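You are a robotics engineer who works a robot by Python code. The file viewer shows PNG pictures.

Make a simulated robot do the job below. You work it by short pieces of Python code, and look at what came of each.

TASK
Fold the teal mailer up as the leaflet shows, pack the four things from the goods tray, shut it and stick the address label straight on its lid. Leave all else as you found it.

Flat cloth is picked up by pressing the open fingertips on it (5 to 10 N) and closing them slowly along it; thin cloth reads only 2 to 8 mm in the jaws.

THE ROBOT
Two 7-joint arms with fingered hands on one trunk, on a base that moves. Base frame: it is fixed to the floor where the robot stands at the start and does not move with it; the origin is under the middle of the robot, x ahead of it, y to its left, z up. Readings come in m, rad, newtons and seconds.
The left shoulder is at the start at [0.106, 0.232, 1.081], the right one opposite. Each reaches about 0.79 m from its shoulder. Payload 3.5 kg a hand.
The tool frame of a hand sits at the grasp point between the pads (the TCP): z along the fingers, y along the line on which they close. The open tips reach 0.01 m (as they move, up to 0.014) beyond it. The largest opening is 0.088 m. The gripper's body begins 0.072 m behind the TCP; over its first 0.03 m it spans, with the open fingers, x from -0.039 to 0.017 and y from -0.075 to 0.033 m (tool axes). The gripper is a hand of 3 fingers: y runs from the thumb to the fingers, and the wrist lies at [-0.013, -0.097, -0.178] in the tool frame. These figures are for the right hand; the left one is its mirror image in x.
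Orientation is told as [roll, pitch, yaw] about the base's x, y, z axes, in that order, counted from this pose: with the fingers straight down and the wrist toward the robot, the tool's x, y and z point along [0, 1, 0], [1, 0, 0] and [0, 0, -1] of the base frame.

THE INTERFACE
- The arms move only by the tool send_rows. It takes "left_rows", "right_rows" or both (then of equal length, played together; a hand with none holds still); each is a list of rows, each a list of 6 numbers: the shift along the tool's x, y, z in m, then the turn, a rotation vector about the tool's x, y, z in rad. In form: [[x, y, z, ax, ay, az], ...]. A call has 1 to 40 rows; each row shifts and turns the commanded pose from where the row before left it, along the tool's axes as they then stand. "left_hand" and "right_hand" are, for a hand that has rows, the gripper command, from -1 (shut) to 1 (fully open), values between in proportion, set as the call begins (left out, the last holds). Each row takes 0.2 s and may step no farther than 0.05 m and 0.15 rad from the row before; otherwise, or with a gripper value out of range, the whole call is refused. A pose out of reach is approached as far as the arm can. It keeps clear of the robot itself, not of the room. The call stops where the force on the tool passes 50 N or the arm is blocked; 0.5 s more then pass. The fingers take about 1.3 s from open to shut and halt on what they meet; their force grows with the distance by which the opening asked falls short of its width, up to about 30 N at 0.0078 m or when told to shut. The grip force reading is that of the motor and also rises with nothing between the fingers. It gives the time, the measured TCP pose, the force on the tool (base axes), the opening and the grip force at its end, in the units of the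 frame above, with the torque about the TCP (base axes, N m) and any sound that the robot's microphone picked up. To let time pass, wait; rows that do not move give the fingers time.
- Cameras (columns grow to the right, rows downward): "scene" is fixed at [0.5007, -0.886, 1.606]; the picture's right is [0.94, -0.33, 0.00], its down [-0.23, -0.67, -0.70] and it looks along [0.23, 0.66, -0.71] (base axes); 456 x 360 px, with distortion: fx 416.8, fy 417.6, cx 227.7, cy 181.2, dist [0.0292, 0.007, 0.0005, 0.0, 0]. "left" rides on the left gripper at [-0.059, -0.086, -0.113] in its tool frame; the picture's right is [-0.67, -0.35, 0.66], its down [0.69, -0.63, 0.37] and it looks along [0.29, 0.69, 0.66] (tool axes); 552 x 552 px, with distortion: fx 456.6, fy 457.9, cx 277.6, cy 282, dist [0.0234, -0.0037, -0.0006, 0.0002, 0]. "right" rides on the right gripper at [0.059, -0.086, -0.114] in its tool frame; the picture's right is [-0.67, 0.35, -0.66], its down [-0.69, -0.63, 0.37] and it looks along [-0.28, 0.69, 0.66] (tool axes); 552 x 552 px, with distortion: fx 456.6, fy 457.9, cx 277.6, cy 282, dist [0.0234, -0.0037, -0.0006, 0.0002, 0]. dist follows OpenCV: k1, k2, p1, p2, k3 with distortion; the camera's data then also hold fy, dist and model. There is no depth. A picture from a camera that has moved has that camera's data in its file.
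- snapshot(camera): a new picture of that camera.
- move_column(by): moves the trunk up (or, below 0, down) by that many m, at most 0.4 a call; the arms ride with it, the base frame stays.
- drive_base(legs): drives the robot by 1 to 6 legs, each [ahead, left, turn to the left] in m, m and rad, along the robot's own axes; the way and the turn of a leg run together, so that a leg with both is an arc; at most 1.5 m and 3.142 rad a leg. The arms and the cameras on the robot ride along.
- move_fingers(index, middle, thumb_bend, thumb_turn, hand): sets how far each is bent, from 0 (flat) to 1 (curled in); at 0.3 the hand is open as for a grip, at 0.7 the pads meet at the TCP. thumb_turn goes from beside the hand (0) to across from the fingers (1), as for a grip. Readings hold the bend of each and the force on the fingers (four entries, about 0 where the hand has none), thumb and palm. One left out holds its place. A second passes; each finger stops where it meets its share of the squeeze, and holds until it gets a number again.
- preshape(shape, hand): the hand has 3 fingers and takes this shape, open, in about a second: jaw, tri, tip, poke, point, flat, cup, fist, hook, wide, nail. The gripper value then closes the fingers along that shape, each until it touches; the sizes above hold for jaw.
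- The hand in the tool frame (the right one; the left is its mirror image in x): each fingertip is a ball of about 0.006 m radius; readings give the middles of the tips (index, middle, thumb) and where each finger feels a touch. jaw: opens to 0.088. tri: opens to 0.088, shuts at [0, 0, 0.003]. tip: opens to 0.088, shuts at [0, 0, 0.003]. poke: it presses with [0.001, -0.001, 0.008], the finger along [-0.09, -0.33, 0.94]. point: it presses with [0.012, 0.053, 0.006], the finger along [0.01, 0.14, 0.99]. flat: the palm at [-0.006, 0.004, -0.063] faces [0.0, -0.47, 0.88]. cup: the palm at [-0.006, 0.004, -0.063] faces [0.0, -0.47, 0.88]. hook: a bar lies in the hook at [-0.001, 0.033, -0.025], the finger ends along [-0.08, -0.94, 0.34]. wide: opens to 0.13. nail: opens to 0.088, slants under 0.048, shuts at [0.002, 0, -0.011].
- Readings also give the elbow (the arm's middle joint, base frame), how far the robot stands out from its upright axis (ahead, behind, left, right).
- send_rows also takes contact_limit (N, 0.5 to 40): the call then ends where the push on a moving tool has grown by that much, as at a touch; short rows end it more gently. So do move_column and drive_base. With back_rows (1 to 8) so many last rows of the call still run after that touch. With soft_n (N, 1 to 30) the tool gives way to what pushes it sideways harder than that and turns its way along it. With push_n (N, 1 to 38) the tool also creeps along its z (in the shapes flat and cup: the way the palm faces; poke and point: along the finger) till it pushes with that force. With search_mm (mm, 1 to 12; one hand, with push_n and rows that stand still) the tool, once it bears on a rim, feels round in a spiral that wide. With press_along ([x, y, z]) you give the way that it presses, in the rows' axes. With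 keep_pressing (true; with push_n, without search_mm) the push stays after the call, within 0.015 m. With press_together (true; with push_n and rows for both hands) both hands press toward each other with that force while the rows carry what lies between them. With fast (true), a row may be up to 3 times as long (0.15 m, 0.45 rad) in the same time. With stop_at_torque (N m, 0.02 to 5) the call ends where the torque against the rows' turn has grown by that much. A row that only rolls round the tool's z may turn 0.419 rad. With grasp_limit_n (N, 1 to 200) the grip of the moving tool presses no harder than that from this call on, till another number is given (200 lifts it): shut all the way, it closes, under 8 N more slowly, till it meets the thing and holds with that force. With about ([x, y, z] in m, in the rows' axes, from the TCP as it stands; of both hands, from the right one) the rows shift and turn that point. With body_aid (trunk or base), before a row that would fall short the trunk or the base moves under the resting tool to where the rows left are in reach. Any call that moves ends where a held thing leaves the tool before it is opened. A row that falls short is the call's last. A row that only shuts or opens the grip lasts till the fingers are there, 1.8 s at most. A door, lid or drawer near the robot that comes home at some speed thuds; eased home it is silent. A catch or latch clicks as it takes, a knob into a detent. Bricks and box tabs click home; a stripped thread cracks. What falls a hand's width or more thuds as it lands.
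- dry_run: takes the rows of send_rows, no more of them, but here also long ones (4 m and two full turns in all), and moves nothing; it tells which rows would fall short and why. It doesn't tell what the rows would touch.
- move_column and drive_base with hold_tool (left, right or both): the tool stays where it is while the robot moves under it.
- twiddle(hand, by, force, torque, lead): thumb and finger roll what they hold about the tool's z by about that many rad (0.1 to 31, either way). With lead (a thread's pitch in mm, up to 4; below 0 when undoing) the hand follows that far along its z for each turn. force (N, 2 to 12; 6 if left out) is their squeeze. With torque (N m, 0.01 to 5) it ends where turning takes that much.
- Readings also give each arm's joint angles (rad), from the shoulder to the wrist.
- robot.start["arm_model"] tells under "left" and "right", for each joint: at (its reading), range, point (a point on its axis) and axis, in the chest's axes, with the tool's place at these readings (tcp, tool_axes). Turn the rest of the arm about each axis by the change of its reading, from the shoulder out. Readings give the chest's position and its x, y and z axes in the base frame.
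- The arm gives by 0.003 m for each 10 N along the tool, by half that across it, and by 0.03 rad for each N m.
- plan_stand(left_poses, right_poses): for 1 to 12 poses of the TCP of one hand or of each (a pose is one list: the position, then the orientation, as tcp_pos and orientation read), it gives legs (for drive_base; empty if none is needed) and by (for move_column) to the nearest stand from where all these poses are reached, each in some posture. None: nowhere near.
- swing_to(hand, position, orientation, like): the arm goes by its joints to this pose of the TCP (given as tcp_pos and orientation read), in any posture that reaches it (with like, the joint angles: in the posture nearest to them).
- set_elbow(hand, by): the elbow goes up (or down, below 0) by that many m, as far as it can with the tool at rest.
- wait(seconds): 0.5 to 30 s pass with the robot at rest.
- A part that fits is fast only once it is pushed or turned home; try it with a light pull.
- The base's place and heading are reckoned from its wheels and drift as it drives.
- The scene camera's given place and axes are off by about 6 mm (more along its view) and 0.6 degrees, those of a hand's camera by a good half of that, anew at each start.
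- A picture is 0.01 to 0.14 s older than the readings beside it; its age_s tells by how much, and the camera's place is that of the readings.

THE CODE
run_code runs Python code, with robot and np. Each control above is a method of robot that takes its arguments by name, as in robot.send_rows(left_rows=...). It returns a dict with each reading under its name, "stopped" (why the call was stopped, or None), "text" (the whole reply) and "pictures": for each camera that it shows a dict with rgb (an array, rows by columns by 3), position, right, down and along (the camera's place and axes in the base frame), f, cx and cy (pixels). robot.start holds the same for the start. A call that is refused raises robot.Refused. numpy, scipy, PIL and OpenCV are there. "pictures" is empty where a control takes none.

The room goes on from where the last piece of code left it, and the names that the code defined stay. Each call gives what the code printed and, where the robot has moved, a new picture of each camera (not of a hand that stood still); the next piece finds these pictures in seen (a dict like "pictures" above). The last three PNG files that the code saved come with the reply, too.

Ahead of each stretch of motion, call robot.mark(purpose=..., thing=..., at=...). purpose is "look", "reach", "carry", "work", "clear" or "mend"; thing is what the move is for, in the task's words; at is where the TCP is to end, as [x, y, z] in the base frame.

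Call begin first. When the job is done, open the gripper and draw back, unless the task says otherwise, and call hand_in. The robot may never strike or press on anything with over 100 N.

Request:
begin()

```text
The code runs in /workdir/runs/start0.
t: 0.0
left_tcp_pos: [0.4847, 0.1163, 1.0935]
left_orientation: [0.0, 0.001, -0.001]
left_force: [-1.0, 1.0, 0.9]
left_ft_torque: [0.03, 0.02, -0.02]
left_opening: 0.0877
left_grip_force: 0.1
left_shape: jaw
left_bend: [0.3, 0.3, 0.3, 0.97]
left_finger forces: [0.1, 0.0, 0.0, 0.0, 0.0, 0.1]
left_fingertips: [[-0.0052, 0.0487, 0.0023], [0.01, 0.0503, 0.0029], [0.0002, -0.05, 0.0016]]
left_joint angles: [2.033, 1.155, -1.056, 2.054, 2.166, -2.07, 2.049]
left_elbow: [0.3289, 0.4014, 1.1968]
right_tcp_pos: [0.4288, -0.2627, 1.1113]
right_orientation: [-0.001, 0.003, -0.001]
right_force: [0.5, 0.0, 0.0]
right_ft_torque: [0.01, 0.01, -0.01]
right_opening: 0.0875
right_grip_force: 0.0
right_shape: jaw
right_bend: [0.3, 0.3, 0.3, 0.97]
right_finger forces: [0.0, 0.0, 0.0, 0.0, 0.1, 0.0]
right_fingertips: [[0.0045, 0.0489, 0.0025], [-0.0096, 0.0502, 0.0025], [0.0005, -0.0497, 0.0009]]
right_joint angles: [1.618, 1.648, -0.553, 2.217, 2.356, -2.054, 1.723]
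right_elbow: [0.2126, -0.5042, 1.1623]
trunk travel left (down, up): [-0.15, 0.305]
robot x, y, heading: [0.0024, -0.0009, 0.004]
stands out: [0.548, 0.234, 0.465, 0.569]
chest position: [0.0479, -0.0009, 1.0657]
chest axes: [[0.9695, 0.0001, -0.2452], [0.0, 1.0, 0.0006], [0.2452, -0.0005, 0.9695]]
at 0 s; pictures: scene, right, left
```

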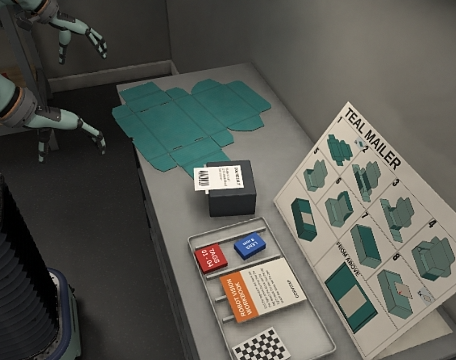

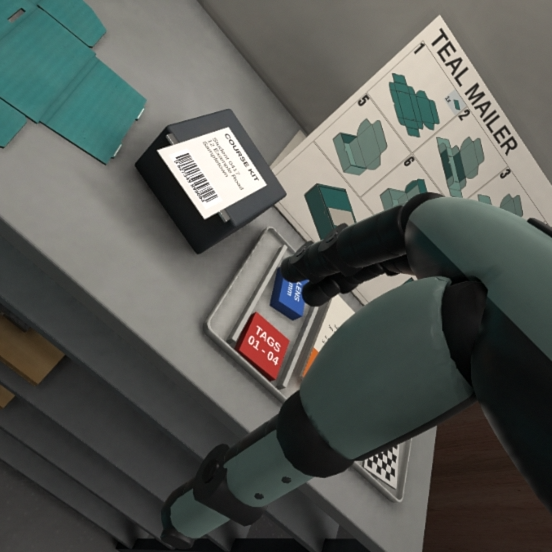

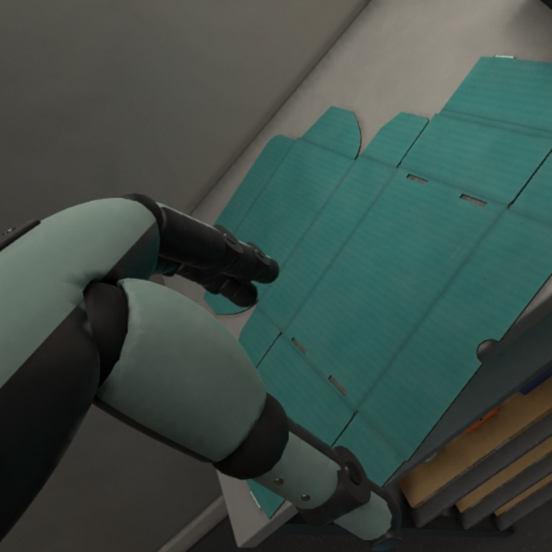

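```python
import numpy as np, cv2, os, json
from PIL import Image
print(robot.start.keys())
print(robot.start['text'] if 'text' in robot.start else '')
for k,p in robot.start['pictures'].items():
    print(k,{a:(b if a!='rgb' else b.shape) for a,b in p.items()})
print(robot.start['arm_model'])
print([x for x in dir(robot) if not x.startswith('_')])
P0=robot.start['pictures']
def up(p,box,s,name):
    im=Image.fromarray(p['rgb']).crop(box); im=im.resize((int(im.width*s),int(im.height*s)),Image.LANCZOS); im.save(name)
up(P0['scene'],(265,90,456,360),5,'a.png')
up(P0['right'],(260,0,552,260),4,'b.png')
up(P0['scene'],(90,50,330,360),4,'c.png')
```

```text
dict_keys(['stopped', 'text', 't', 'left_tcp_pos', 'left_orientation', 'left_force', 'left_ft_torque', 'left_opening', 'left_grip_force', 'left_shape', 'left_bend', 'left_finger forces', 'left_fingertips', 'left_joint angles', 'left_elbow', 'right_tcp_pos', 'right_orientation', 'right_force', 'right_ft_torque', 'right_opening', 'right_grip_force', 'right_shape', 'right_bend', 'right_finger forces', 'right_fingertips', 'right_joint angles', 'right_elbow', 'trunk travel left (down, up)', 'robot x, y, heading', 'stands out', 'chest position', 'chest axes', 'pictures', 'arm_model'])
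t: 0.0
left_tcp_pos: [0.4847, 0.1163, 1.0935]
left_orientation: [0.0, 0.001, -0.001]
left_force: [-1.0, 1.0, 0.9]
left_ft_torque: [0.03, 0.02, -0.02]
left_opening: 0.0877
left_grip_force: 0.1
left_shape: jaw
left_bend: [0.3, 0.3, 0.3, 0.97]
left_finger forces: [0.1, 0.0, 0.0, 0.0, 0.0, 0.1]
left_fingertips: [[-0.0052, 0.0487, 0.0023], [0.01, 0.0503, 0.0029], [0.0002, -0.05, 0.0016]]
left_joint angles: [2.033, 1.155, -1.056, 2.054, 2.166, -2.07, 2.049]
left_elbow: [0.3289, 0.4014, 1.1968]
right_tcp_pos: [0.4288, -0.2627, 1.1113]
right_orientation: [-0.001, 0.003, -0.001]
right_force: [0.5, 0.0, 0.0]
right_ft_torque: [0.01, 0.01, -0.01]
right_opening: 0.0875
right_grip_force: 0.0
right_shape: jaw
right_bend: [0.3, 0.3, 0.3, 0.97]
right_finger forces: [0.0, 0.0, 0.0, 0.0, 0.1, 0.0]
right_fingertips: [[0.0045, 0.0489, 0.0025], [-0.0096, 0.0502, 0.0025], [0.0005, -0.0497, 0.0009]]
right_joint angles: [1.618, 1.648, -0.553, 2.217, 2.356, -2.054, 1.723]
right_elbow: [0.2126, -0.5042, 1.1623]
trunk travel left (down, up): [-0.15, 0.305]
robot x, y, heading: [0.0024, -0.0009, 0.004]
stands out: [0.548, 0.234, 0.465, 0.569]
chest position: [0.0479, -0.0009, 1.0657]
chest axes: [[0.9695, 0.0001, -0.2452], [0.0, 1.0, 0.0006], [0.2452, -0.0005, 0.9695]]
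scene {'position': array([ 0.5007, -0.886 ,  1.606 ]), 'right': array([ 0.9449, -0.3274,  0.    ]), 'down': array([-0.2335, -0.6741, -0.7008]), 'along': array([ 0.2294,  0.6622, -0.7134]), 'f': 416.8, 'cx': 227.7, 'cy': 181.2, 'fy': 417.6, 'dist': array([0.0292, 0.007 , 0.0005, 0.    , 0.    ]), 'model': 'radial', 'age_s': 0.08, 'rgb': (360, 456, 3)}
right {'position': array([ 0.3432, -0.2028,  1.2247]), 'right': array([ 0.3492, -0.6694,  0.6557]), 'down': array([-0.6304, -0.6856, -0.3643]), 'along': array([ 0.6933, -0.2861, -0.6614]), 'f': 456.6, 'cx': 277.6, 'cy': 282.0, 'fy': 457.9, 'dist': array([ 0.0234, -0.0037, -0.0006,  0.0002,  0.    ]), 'model': 'radial', 'age_s': 0.026, 'rgb': (552, 552, 3)}
left {'position': array([0.3979, 0.0569, 1.2083]), 'right': array([-0.3504, -0.6697, -0.6548]), 'down': array([-0.6297,  0.686 , -0.3646]), 'along': array([ 0.6934,  0.2846, -0.6621]), 'f': 456.6, 'cx': 277.6, 'cy': 282.0, 'fy': 457.9, 'dist': array([ 0.0234, -0.0037, -0.0006,  0.0002,  0.    ]), 'model': 'radial', 'age_s': 0.029, 'rgb': (552, 552, 3)}
{'left': {'at': [2.03313, 1.15488, -1.0554, 2.05425, 2.16613, -2.06944, 2.04954], 'range': [[-1.15192, 2.96706], [-0.40143, 2.56563], [-2.56563, 2.56563], [0.03491, 2.51327], [-2.86234, 2.86234], [-2.86234, 2.86234], [-3.00197, 3.00197]], 'point': [[0.036, 0.1736, 0.0004], [0.0537, 0.2325, 0.028], [0.1066, 0.2898, 0.0735], [0.2407, 0.4016, 0.1953], [0.2653, 0.3188, 0.2371], [0.2753, 0.1303, 0.2835], [0.3183, 0.1303, 0.2491]], 'axis': [[0.0009, -0.9555, -0.295], [-0.4491, -0.264, 0.8536], [-0.5857, -0.6346, -0.5043], [0.7233, -0.1283, -0.6785], [-0.0517, 0.9698, -0.2385], [-0.8708, 0.3986, -0.288], [-0.7809, 0.0002, 0.6247]], 'slides': [False, False, False, False, False, False, False], 'tcp': [0.4132, 0.1176, 0.1352], 'tool_axes':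 [[-0.0002, 1.0, -0.0006], [0.9689, 0.0003, 0.2477], [0.2477, -0.0005, -0.9688]]}, 'right': {'at': [1.61757, 1.64829, -0.55292, 2.21727, 2.35672, -2.05478, 1.72334], 'range': [[-1.15192, 2.96706], [-0.40143, 2.56563], [-2.56563, 2.56563], [0.03491, 2.51327], [-2.86234, 2.86234], [-2.86234, 2.86234], [-3.00197, 3.00197]], 'point': [[0.0359, -0.1724, 0.0006], [0.0558, -0.2336, 0.0206], [0.0756, -0.3175, 0.0477], [0.1353, -0.5026, 0.1339], [0.1707, -0.4394, 0.1969], [0.2178, -0.2734, 0.2863], [0.2608, -0.2734, 0.2519]], 'axis': [[-0.0012, -0.9552, 0.296], [0.0501, -0.2957, -0.954], [0.2192, -0.9286, 0.2994], [-0.8555, -0.0354, 0.5166], [0.2423, 0.8543, 0.4599], [0.9254, 0.1316, 0.3555], [0.7807, -0.0006, -0.6249]], 'slides': [False, False, False, False, False, False, False], 'tcp': [0.3557, -0.2608, 0.1379], 'tool_axes': [[0.0003, 1.0, -0.0006], [0.9689, -0.0001, 0.2474], [0.2474, -0.0006, -0.9689]]}}
['Refused', 'start']
at 0 s; pictures: a.png, b.png, c.png
```

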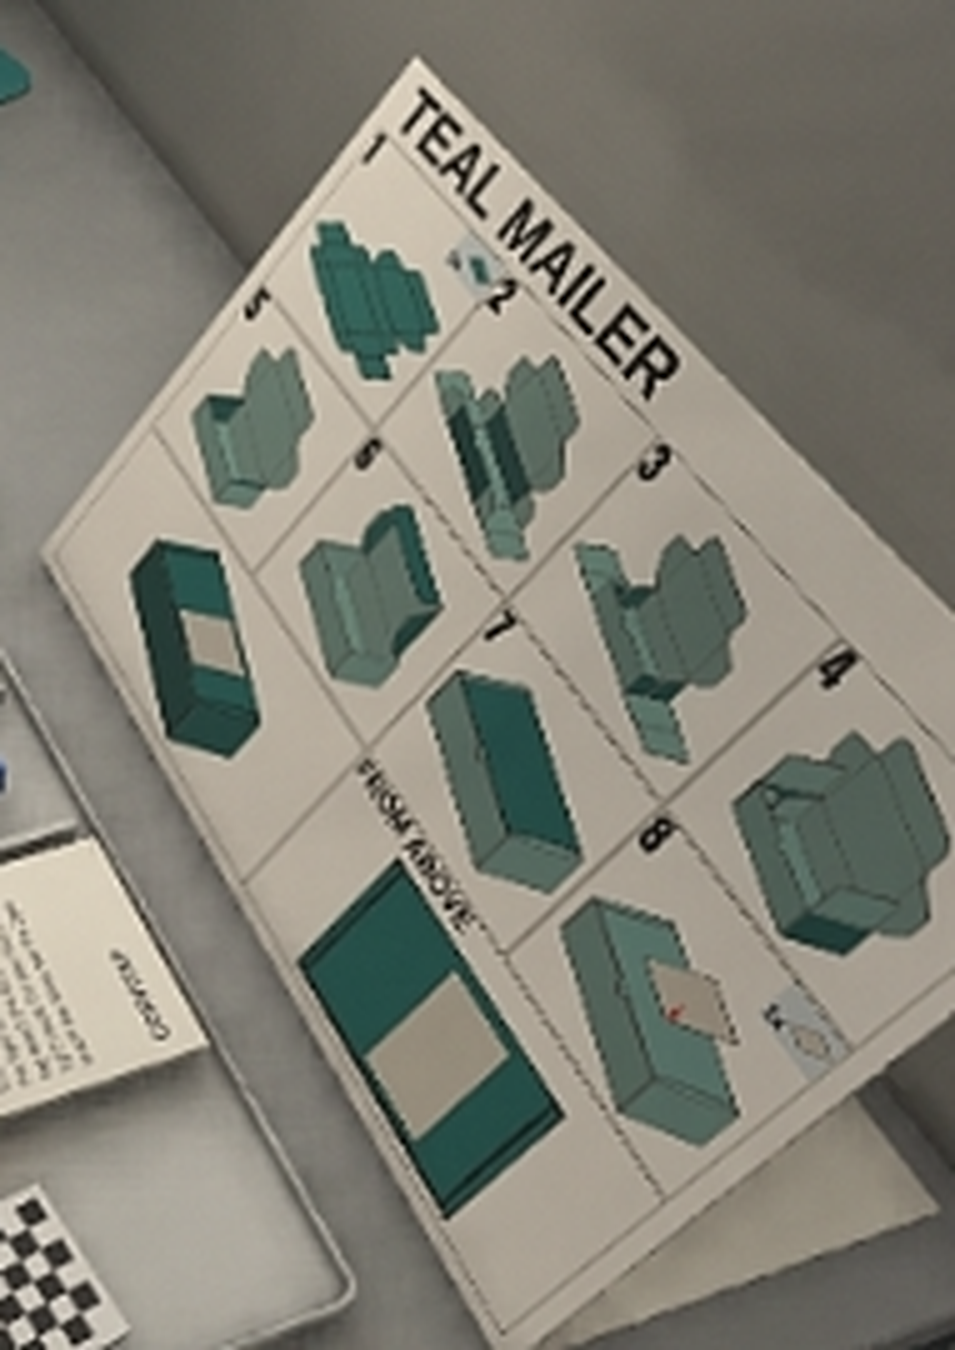

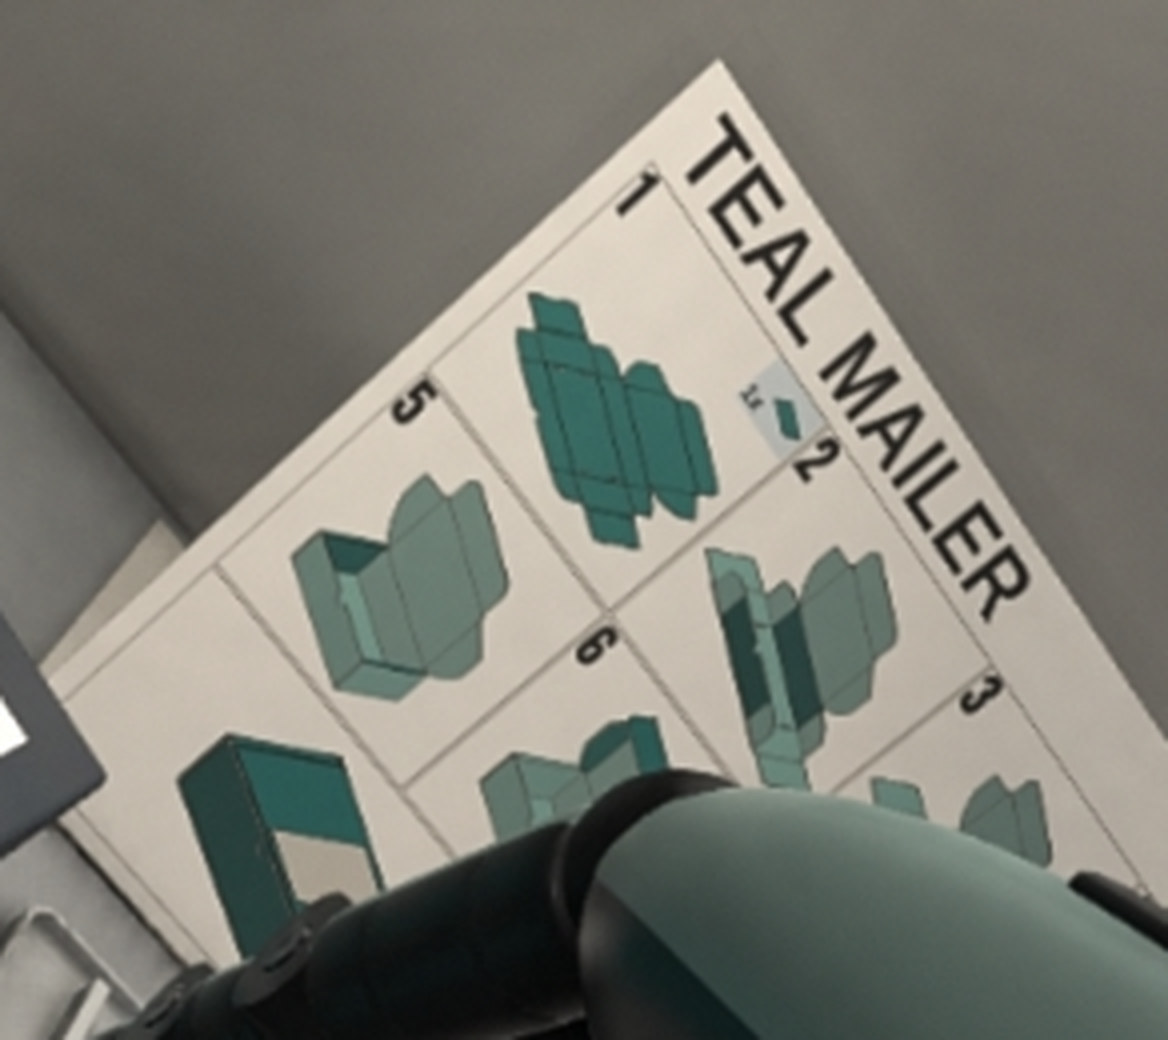

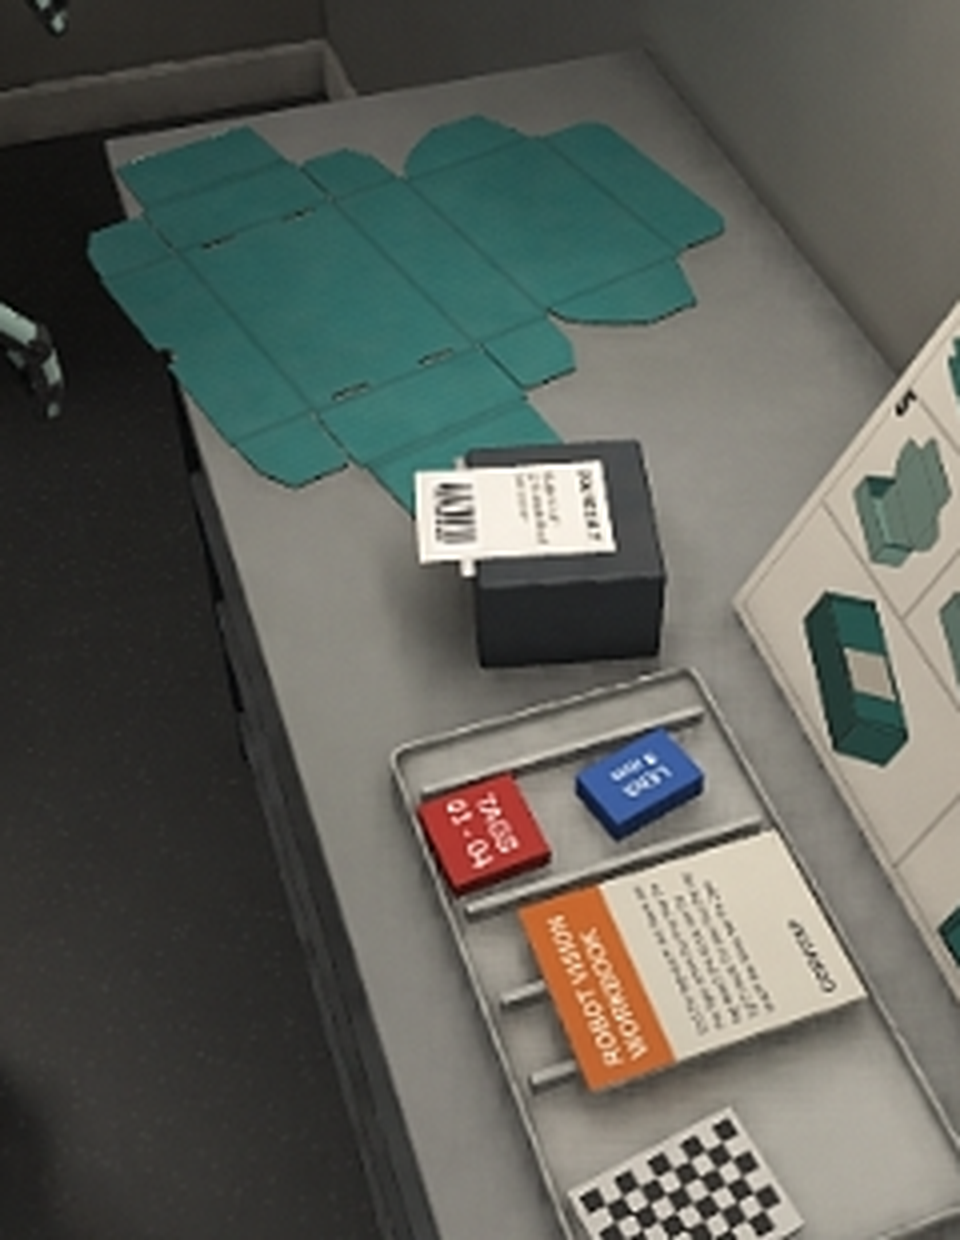

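```python
def K(p): return np.array([[p['f'],0,p['cx']],[0,p.get('fy',p['f']),p['cy']],[0,0,1.]])
def Rc(p):
    R=np.array([p['right'],p['down'],p['along']],float); return R
def ray(p,uv):
    uv=np.array(uv,float).reshape(-1,1,2)
    n=cv2.undistortPoints(uv,K(p),np.array(p['dist'],float)).reshape(-1,2)
    d=np.c_[n,np.ones(len(n))]@Rc(p)
    d/=np.linalg.norm(d,axis=1)[:,None]
    return d if len(d)>1 else d[0]
def onz(p,uv,z):
    d=np.atleast_2d(ray(p,uv)); o=np.array(p['position'])
    r=o+d*((z-o[2])/d[:,2])[:,None]
    return r if len(r)>1 else r[0]
def proj(p,X):
    X=np.atleast_2d(np.array(X,float))
    c=(X-np.array(p['position']))@Rc(p).T
    uv,_=cv2.projectPoints(c.reshape(-1,1,3),np.zeros(3),np.zeros(3),K(p),np.array(p['dist'],float))
    uv=uv.reshape(-1,2); return uv if len(uv)>1 else uv[0]
def tri(*obs):
    A=np.zeros((3,3));b=np.zeros(3)
    for p,uv in obs:
        d=ray(p,uv);M=np.eye(3)-np.outer(d,d);A+=M;b+=M@np.array(p['position'])
    X=np.linalg.solve(A,b)
    return X,[np.round(proj(p,X)-uv,1) for p,uv in obs]
from PIL import ImageDraw
def upg(p,box,s,name,step=20,pts=None,gain=1.0):
    rgb=np.clip(p['rgb'].astype(float)*gain,0,255).astype(np.uint8)
    im=Image.fromarray(rgb).crop(box); im=im.resize((int(im.width*s),int(im.height*s)),Image.BICUBIC)
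    d=ImageDraw.Draw(im)
    if step:
      for u in range((box[0]//step+1)*step,box[2],step):
        x=(u-box[0]+.5)*s; d.line([(x,0),(x,8)],fill=(255,255,0)); d.text((x+2,8),str(u),fill=(255,255,0))
      for v in range((box[1]//step+1)*step,box[3],step):
        y=(v-box[1]+.5)*s; d.line([(0,y),(8,y)],fill=(255,255,0)); d.text((10,y-4),str(v),fill=(255,255,0))
    if pts is not None:
        for q in np.atleast_2d(pts):
            x=(q[0]-box[0]+.5)*s;y=(q[1]-box[1]+.5)*s
            d.ellipse([x-3,y-3,x+3,y+3],outline=(255,0,0))
    im.save(name)
np.set_printoptions(precision=4,suppress=True,linewidth=160)
upg(P0['left'],(192,32,552,552),2.5,'a.png',gain=1.5)
upg(P0['right'],(0,0,300,300),4,'b.png',gain=1.3)
upg(P0['scene'],(100,55,290,225),6,'c.png',gain=1.3)
```

```text
at 0 s; pictures: a.png, b.png, c.png
```

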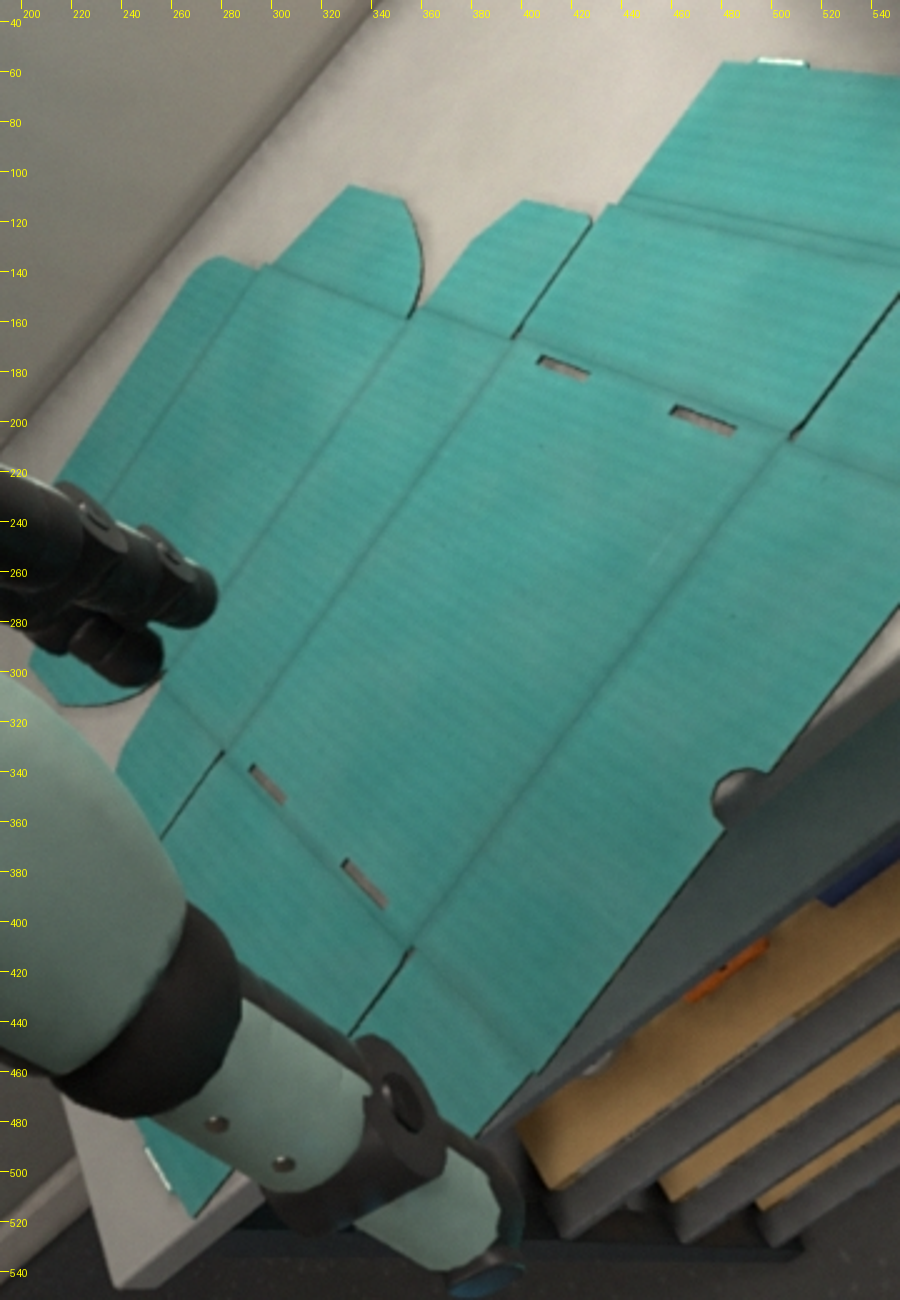

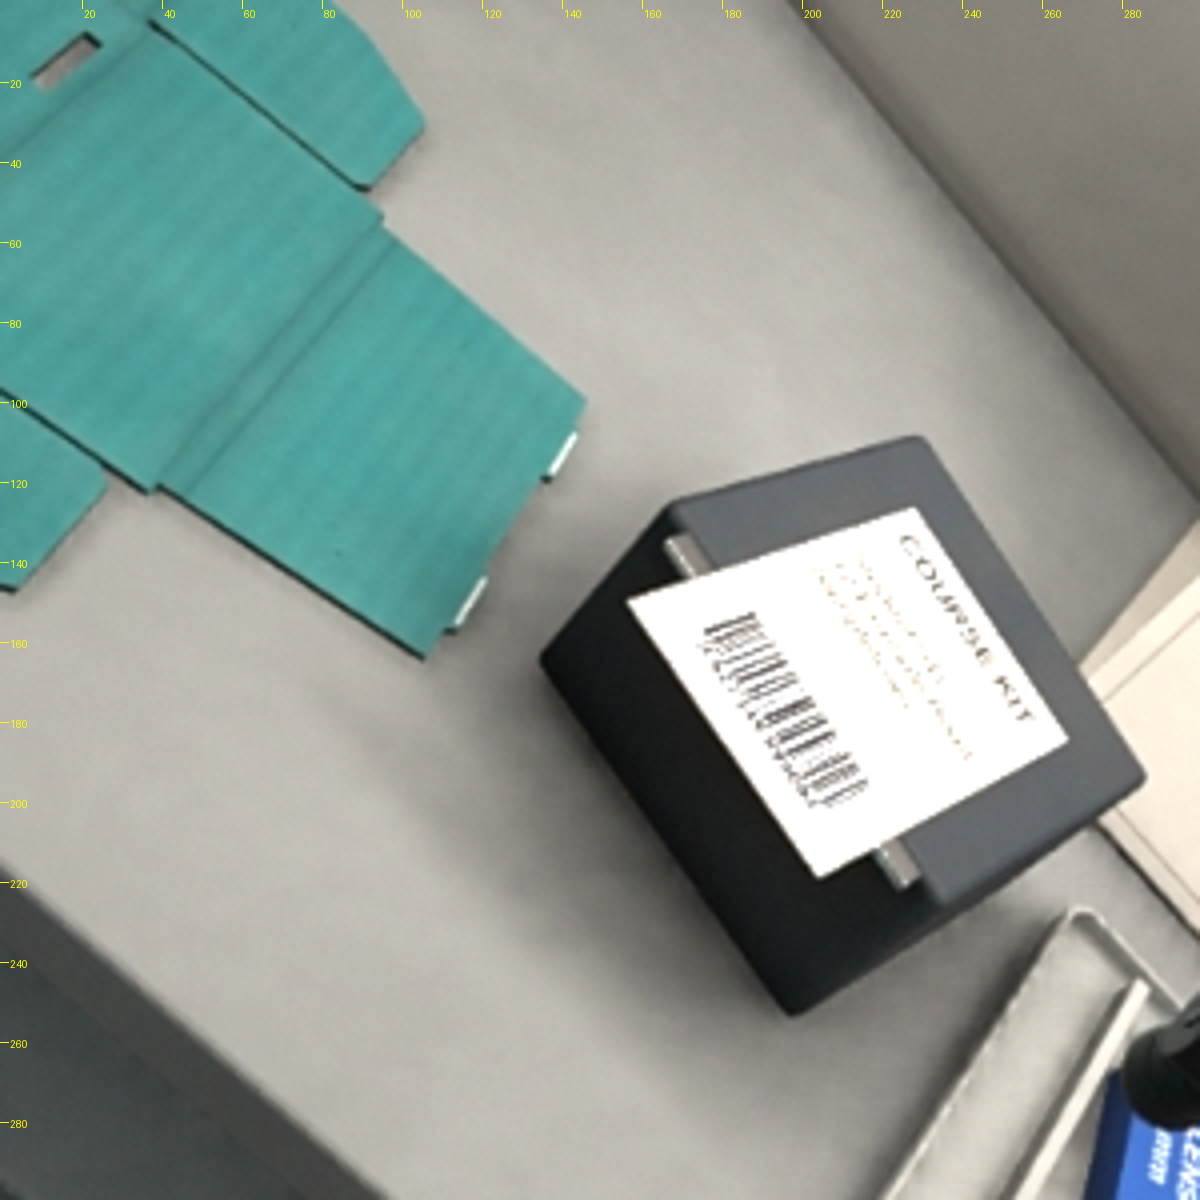

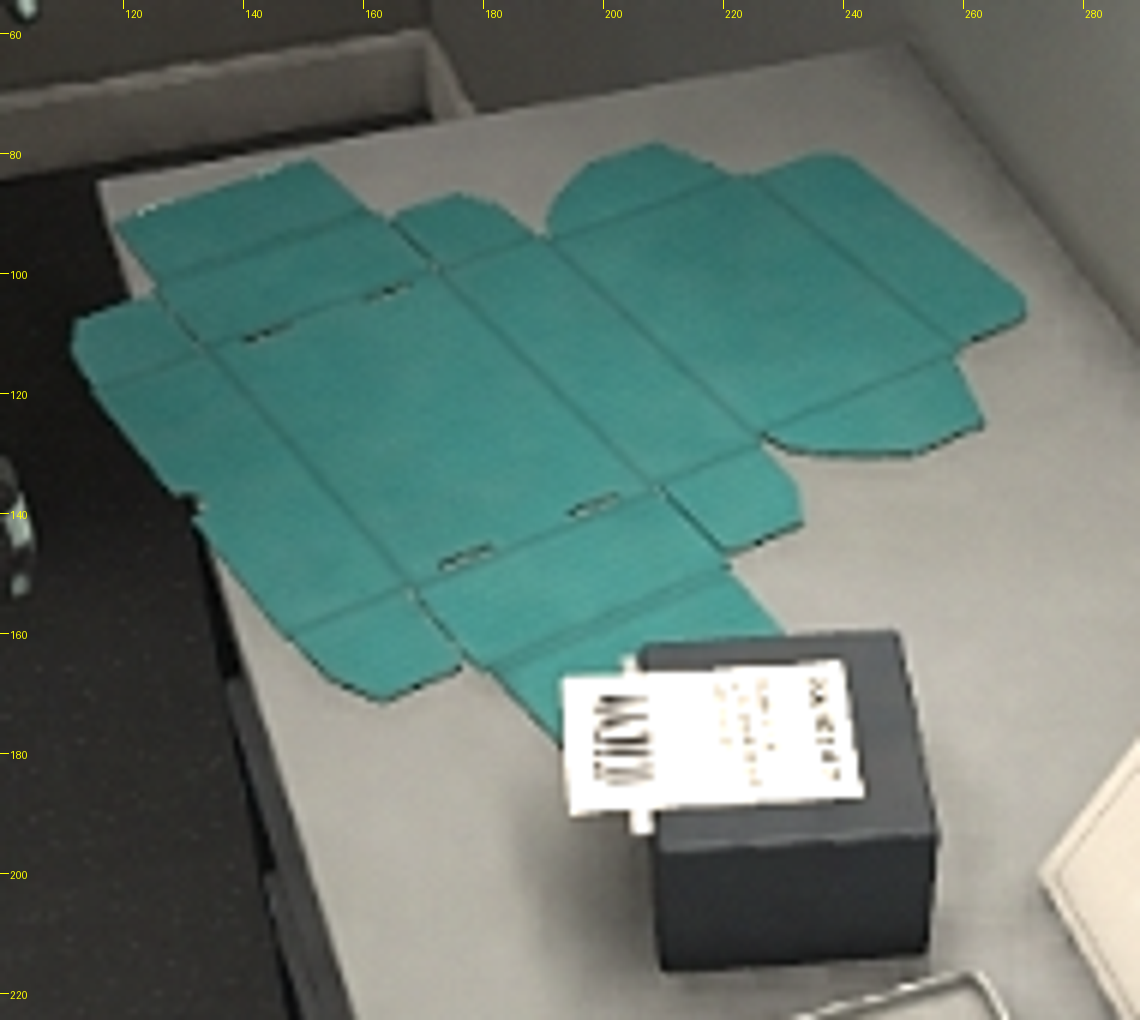

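```python
S,L,R=P0['scene'],P0['left'],P0['right']
def px(x,y,box,s): return np.array([x/s+box[0]-.5,y/s+box[1]-.5])
l=lambda x,y:px(x,y,(192,32),2.5); r=lambda x,y:px(x,y,(0,0),4); s=lambda x,y:px(x,y,(100,55),6)
print('BR base',tri((L,l(513,338)),(R,r(150,22)),(S,s(660,487))))
print('BR base LR',tri((L,l(513,338)),(R,r(150,22))))
print('earcorner',tri((L,l(525,199)),(R,r(426,124))),tri((L,l(525,199)),(R,r(426,124)),(S,s(803,523))))
print('side tip',tri((L,l(723,62)),(R,r(587,399))))
print('side step',tri((L,l(609,204)),(R,r(383,215))))
print('FR',tri((L,l(792,440)),(S,s(412,588))))
print('FL',tri((L,l(412,948)),(S,s(202,346))))
print('BL',tri((L,l(224,750)),(S,s(438,270))))
print('label',tri((R,r(627,601)),(S,s(563,678))),tri((R,r(818,878)),(S,s(570,815))),tri((R,r(915,508)),(S,s(841,660))),tri((R,r(1068,739)),(S,s(863,796))))
```

```text
BR base (array([0.7652, 0.0229, 0.8444]), [array([ 5.7, -0. ]), array([-3.6,  3.7]), array([ 1.7, -3.2])])
BR base LR (array([0.7746, 0.0264, 0.8422]), [array([-0.4, -0.5]), array([-0.6,  0.4])])
earcorner (array([ 0.8316, -0.0216,  0.8426]), [array([-0.4, -0.4]), array([-0.4,  0.3])]) (array([ 0.8214, -0.0245,  0.8445]), [array([ 5.7, -0.1]), array([-3.2,  3.4]), array([ 1.7, -3.4])])
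side tip (array([ 0.7996, -0.1067,  0.8425]), [array([-0.5, -0.5]), array([-0.5,  0.4])])
side step (array([ 0.7898, -0.0387,  0.8423]), [array([-0.4, -0.5]), array([-0.5,  0.4])])
FR (array([ 0.6348, -0.009 ,  0.8392]), [array([8.6, 3.7]), array([ 1.8, -2. ])])
FL (array([0.5769, 0.2014, 0.8461]), [array([9.1, 5.5]), array([ 1.8, -2.3])])
BL (array([0.7059, 0.2313, 0.8458]), [array([7.9, 3.2]), array([ 1.2, -2.7])])
label (array([ 0.6638, -0.1694,  0.9178]), [array([-1.6,  7.1]), array([ 0.9, -2.5])]) (array([ 0.6467, -0.2417,  0.9162]), [array([-1.8,  6.7]), array([ 1.2, -2.5])]) (array([ 0.7719, -0.1969,  0.9183]), [array([-1.4,  5.5]), array([ 0.7, -2.3])]) (array([ 0.755 , -0.2688,  0.9165]), [array([-1.6,  5.7]), array([ 1. , -2.6])])
at 0 s; pictures: none, as the robot has not moved
```

```python
from scipy.optimize import least_squares
from scipy.spatial.transform import Rotation as Rot
Z=0.8423
pairs=[(onz(L,l(513,338),Z),s(660,487)),(onz(L,l(525,199),Z),s(803,523)),(onz(L,l(792,440),Z),s(412,588)),(onz(L,l(412,948),Z),s(202,346)),(onz(L,l(224,750),Z),s(438,270)),
(onz(L,l(349,185),Z),s(984,425)),(onz(L,l(410,318),Z),s(762,435)),(onz(R,r(383,215),Z),s(731,566)),(onz(R,r(152,492),Z),s(483,672)),(onz(L,l(195,1217),Z),s(116,224)),(onz(R,r(793,1017),Z-.003),s(662,970))]
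lab=[(r(627,601),s(563,678)),(r(818,878),s(570,815)),(r(915,508),s(841,660)),(r(1068,739),s(863,796))]
def adj(p,x):
    q=dict(p); Rm=Rot.from_rotvec(x[:3]).as_matrix()
    for k in('right','down','along'): q[k]=Rm@np.array(p[k])
    q['position']=np.array(p['position'])+x[3:6]; return q
def f(x):
    q=adj(S,x); res=[proj(q,X)-uv for X,uv in pairs]
    for a,b in lab: res.append(proj(q,onz(R,a,x[6]))-b)
    return np.r_[np.concatenate(res),x[:3]/0.02,x[3:6]/0.01]
sol=least_squares(f,np.r_[np.zeros(6),0.917]); print(sol.x,np.round(sol.fun,1))
SX=sol.x[:6]; S2=adj(S,SX)
def topview(p,z,x0,x1,y0,y1,res=0.001,name=None,gain=1.2,grid=0.05,ret=False):
    xs=np.arange(x1,x0,-res); ys=np.arange(y1,y0,-res)
    X,Y=np.meshgrid(xs,ys,indexing='ij')
    Pn=np.c_[X.ravel(),Y.ravel(),np.full(X.size,z)]
    c=(Pn-np.array(p['position']))@Rc(p).T
    uv=proj(p,Pn).astype(np.float32)
    bad=(c[:,2]<0.01)|(np.hypot(c[:,0],c[:,1])/np.maximum(c[:,2],1e-6)>1.2); uv[bad]=-10
    im=cv2.remap(p['rgb'],uv[:,0].reshape(X.shape),uv[:,1].reshape(X.shape),cv2.INTER_CUBIC)
    im=Image.fromarray(np.clip(im*gain,0,255).astype(np.uint8)); d=ImageDraw.Draw(im)
    if grid:
        for gx in np.arange(np.ceil(x0/grid)*grid,x1,grid):
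            v=(x1-gx)/res; d.text((2,v-5),'%.2f'%gx,fill=(255,255,0))
            for gy in np.arange(np.ceil(y0/grid)*grid,y1,grid):
                u=(y1-gy)/res; d.line([(u-3,v),(u+3,v)],fill=(255,255,0)); d.line([(u,v-3),(u,v+3)],fill=(255,255,0))
        for gy in np.arange(np.ceil(y0/grid)*grid,y1,grid):
            d.text(((y1-gy)/res-10,2),'%.2f'%gy,fill=(255,255,0))
    if name: im.save(name)
    return im
topview(S2,Z,0.5,1.1,-0.8,0.5,0.001,'a.png')
topview(L,Z,0.5,1.05,-0.2,0.45,0.0005,'b.png',gain=1.5)
```

```text
[ 0.0075 -0.0128 -0.0032  0.0021 -0.0047  0.0005  0.9147] [-0.6  0.  -0.3 -0.  -1.1 -0.1  0.9  0.5  0.7 -0.1  0.1 -0.2 -1.   0.1  0.3 -0.6 -0.1 -0.5 -0.1 -0.3  1.2  0.9 -0.  -0.  -0.4 -0.3  0.3  0.6 -0.  -0.   0.4
 -0.6 -0.2  0.2 -0.5  0. ]
at 0 s; pictures: a.png, b.png
```

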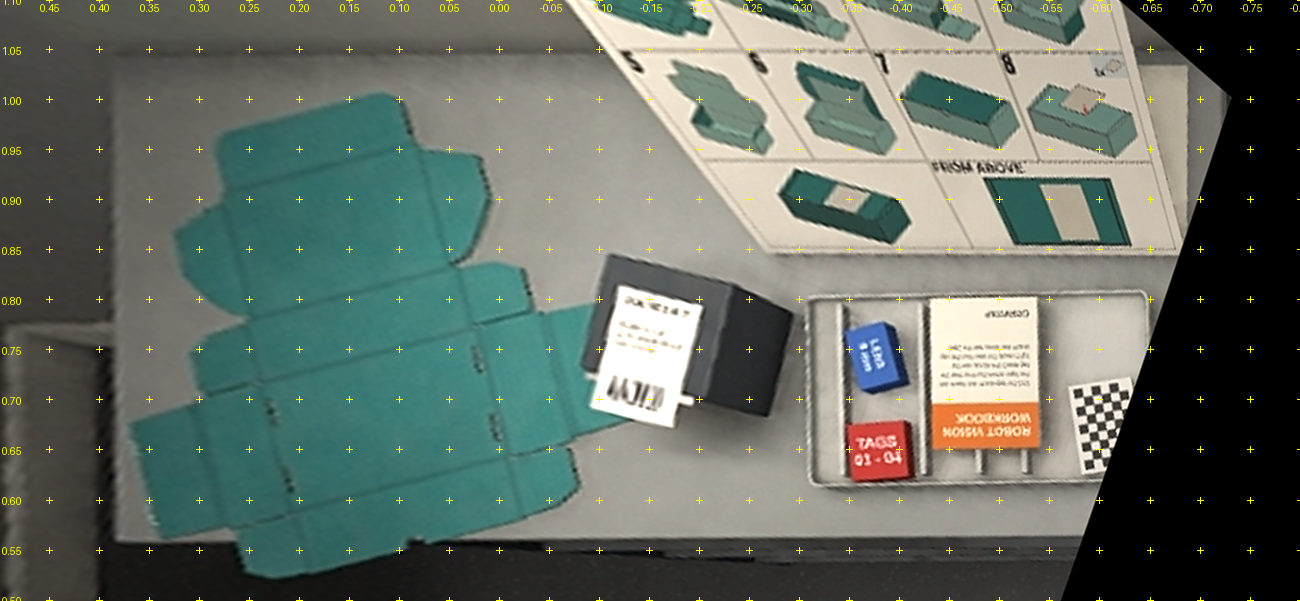

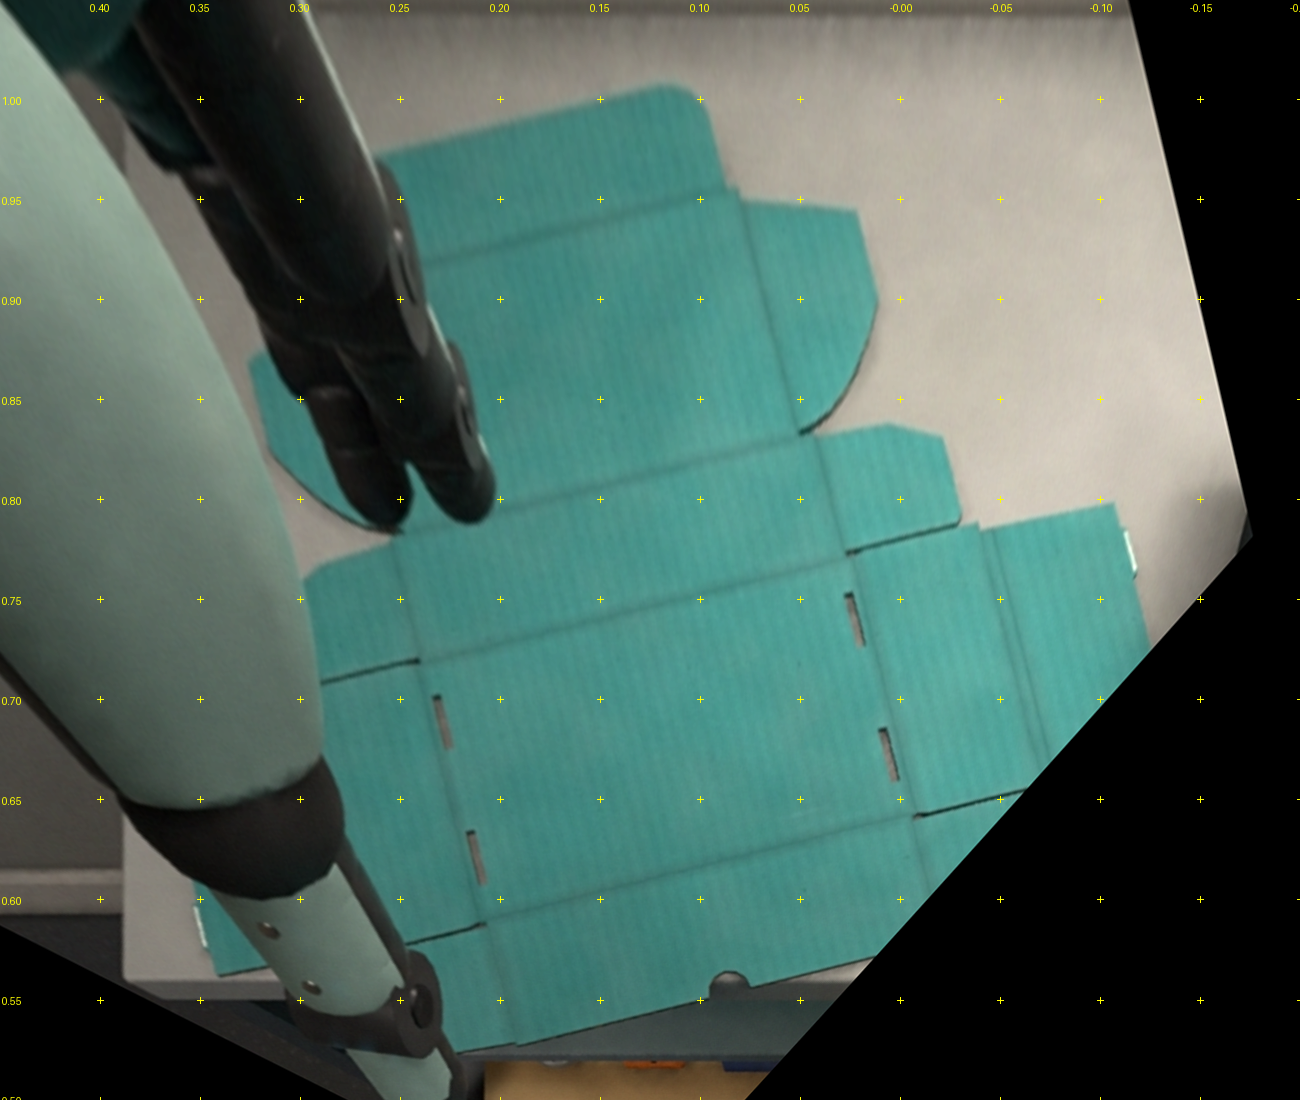

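```python
a=lambda x,y:px(x,y,(265,90),5); b_=lambda x,y:px(x,y,(260,0),4)
TL,_=tri((S2,a(417,57)),(R,b_(719,59))); print(TL,_)
BLc=onz(S2,a(42,552),0.841); BRc=onz(S2,a(508,1352),0.841); print(BLc,BRc)
def planeview(p,O,U,V,w,h,res,gain=1.2):
    us=np.arange(0,w,res);vs=np.arange(h,0,-res)
    Vv,Uu=np.meshgrid(vs,us,indexing='ij')
    Pn=O+Uu.reshape(-1,1)*U+Vv.reshape(-1,1)*V
    c=(Pn-np.array(p['position']))@Rc(p).T
    uv=proj(p,Pn).astype(np.float32)
    bad=(c[:,2]<0.01)|(np.hypot(c[:,0],c[:,1])/np.maximum(c[:,2],1e-6)>1.2); uv[bad]=-10
    im=cv2.remap(p['rgb'],uv[:,0].reshape(Uu.shape),uv[:,1].reshape(Uu.shape),cv2.INTER_CUBIC)
    return Image.fromarray(np.clip(im*gain,0,255).astype(np.uint8))
U=(BRc-BLc)/np.linalg.norm(BRc-BLc); V=TL-BLc; h=np.linalg.norm(V); V/=h
# average several scene snapshots (robot stands still)
sn=[robot.snapshot(camera='scene') for i in range(4)]
print(sn[0].keys())
avg=np.mean([x['pictures']['scene']['rgb'] for x in sn]+[S['rgb']],axis=0).astype(np.uint8)
Sa=dict(S2,rgb=avg)
planeview(Sa,BLc,U,V,np.linalg.norm(BRc-BLc),h,0.0003).save('a.png')
planeview(R,BLc,U,V,np.linalg.norm(BRc-BLc),h,0.0003).save('b.png')
```

```text
[ 0.9948 -0.2708  1.1034] [array([-0.1,  0.4]), array([ 0.4, -0.9])]
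[ 0.8489 -0.2656  0.841 ] [ 0.8502 -0.6807  0.841 ]
dict_keys(['stopped', 'text', 'taken', 'pictures'])
at 0 s; pictures: a.png, b.png
```

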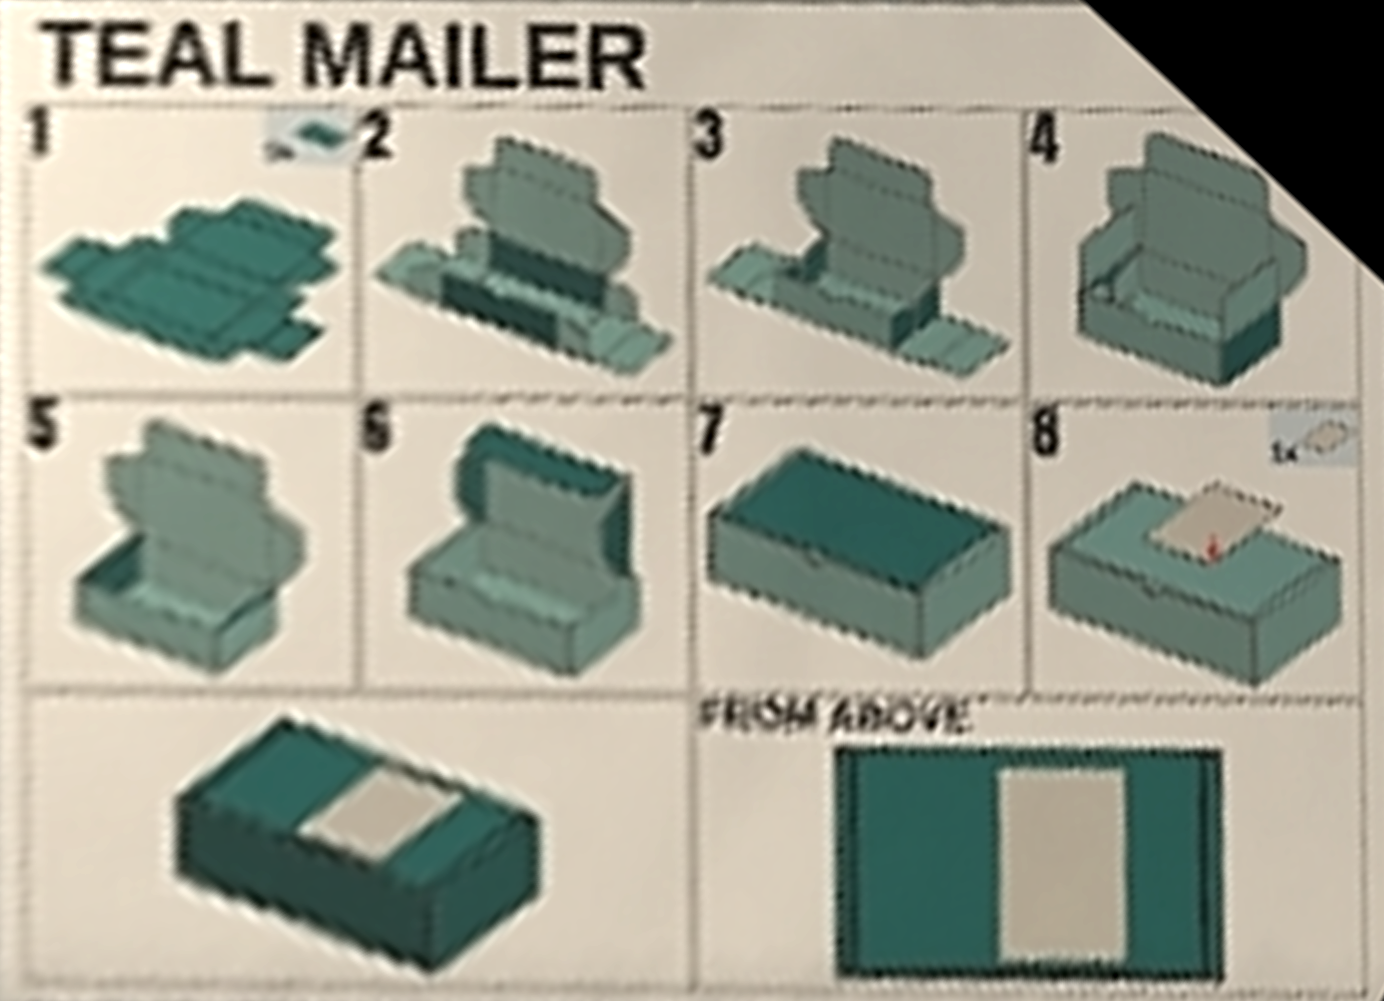

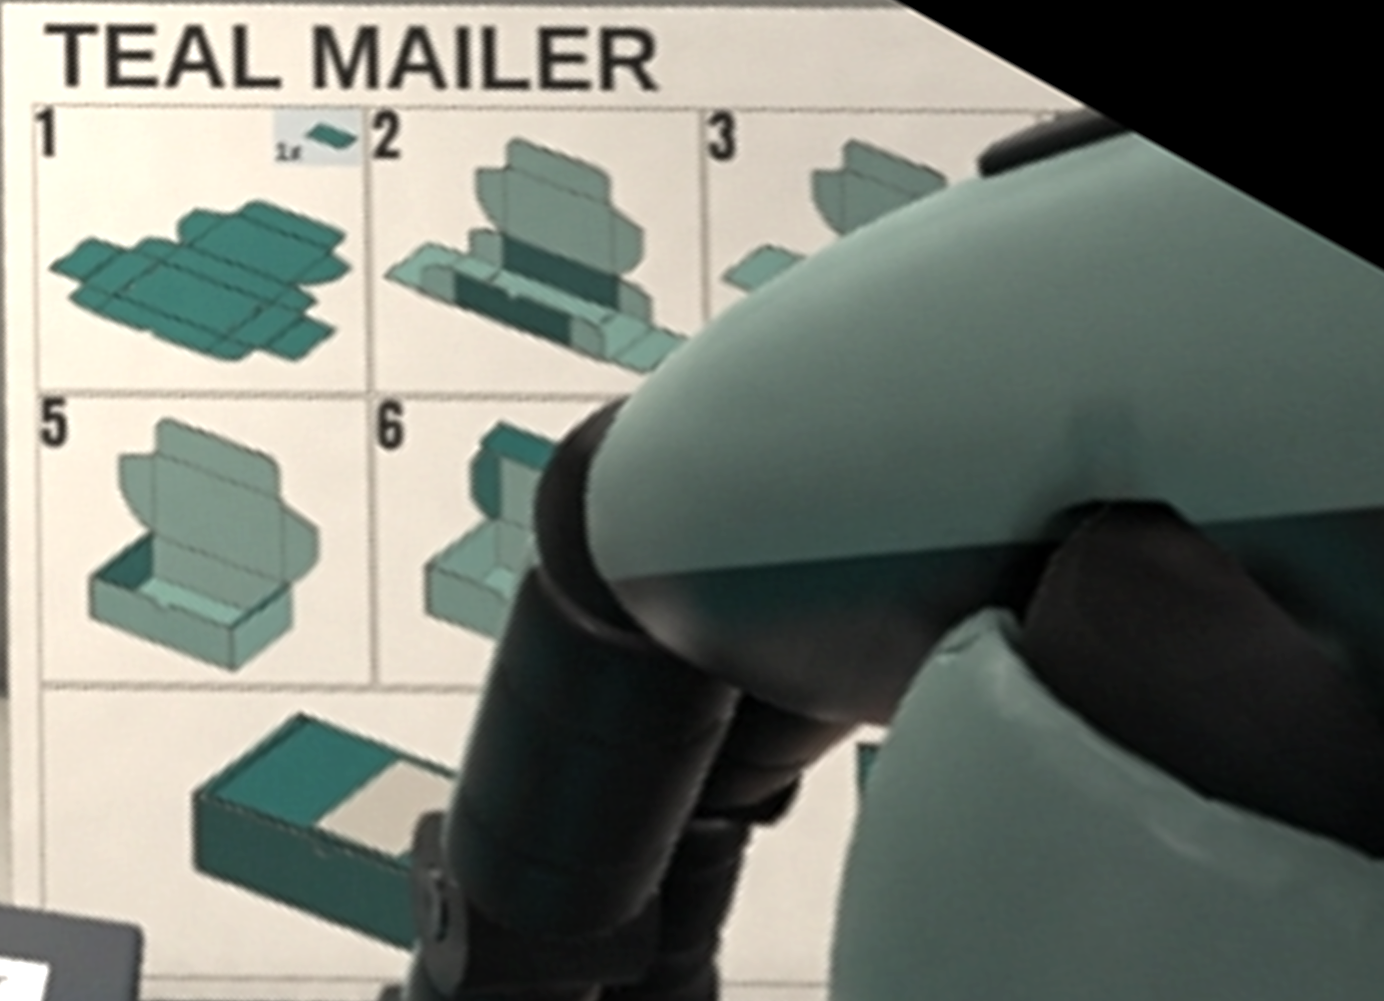

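```python
cs=np.array([onz(L,l(*q),Z) for q in[(513,338),(792,440),(412,948),(224,750)]]);print(cs)
C0=cs.mean(0); vv=(cs[2]+cs[3]-cs[0]-cs[1])/2; print(C0,np.linalg.norm(vv),np.degrees(np.arctan2(vv[1],vv[0]))-90)
uu=(cs[0]+cs[3]-cs[1]-cs[2])/2; print(np.linalg.norm(uu),np.degrees(np.arctan2(uu[1],uu[0])))
TH0=np.radians(14.0)
def boxview(p,C,th,z,u0,u1,v0,v1,res=0.0004,gain=1.4,name=None,grid=0.02):
    eu=np.array([np.cos(th),np.sin(th),0]);ev=np.array([-np.sin(th),np.cos(th),0])
    O=np.array([C[0],C[1],z])+eu*u0+ev*v1
    im=planeview(p,O,-ev,eu,v1-v0,u1-u0,res,gain); d=ImageDraw.Draw(im)
    if grid:
        for gx in np.arange(np.ceil(u0/grid)*grid,u1,grid):
            v=(u1-gx)/res; d.text((2,v-5),'%d'%round(gx*1000),fill=(255,255,0))
            for gy in np.arange(np.ceil(v0/grid)*grid,v1,grid):
                u=(v1-gy)/res; d.point([(u,v),(u+1,v),(u-1,v),(u,v+1),(u,v-1)],fill=(255,255,0))
        for gy in np.arange(np.ceil(v0/grid)*grid,v1,grid):
            d.text(((v1-gy)/res-10,2),'%d'%round(gy*1000),fill=(255,255,0))
    if name: im.save(name)
    return im
boxview(L,C0,TH0,Z,-0.15,0.33,-0.27,0.27,name='a.png')
boxview(R,C0,TH0,Z,-0.15,0.17,-0.3,-0.05,res=0.00025,name='b.png')
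boxview(Sa,C0,TH0,Z,-0.15,0.33,-0.27,0.27,name='c.png')
```

```text
[[ 0.7735  0.0265  0.8423]
 [ 0.6411 -0.0068  0.8423]
 [ 0.5884  0.2079  0.8423]
 [ 0.7204  0.2401  0.8423]]
[0.6809 0.1169 0.8423] 0.22061187532435786 13.86672061087512
0.13621002147871286 13.907184877287671
at 0 s; pictures: a.png, b.png, c.png
```

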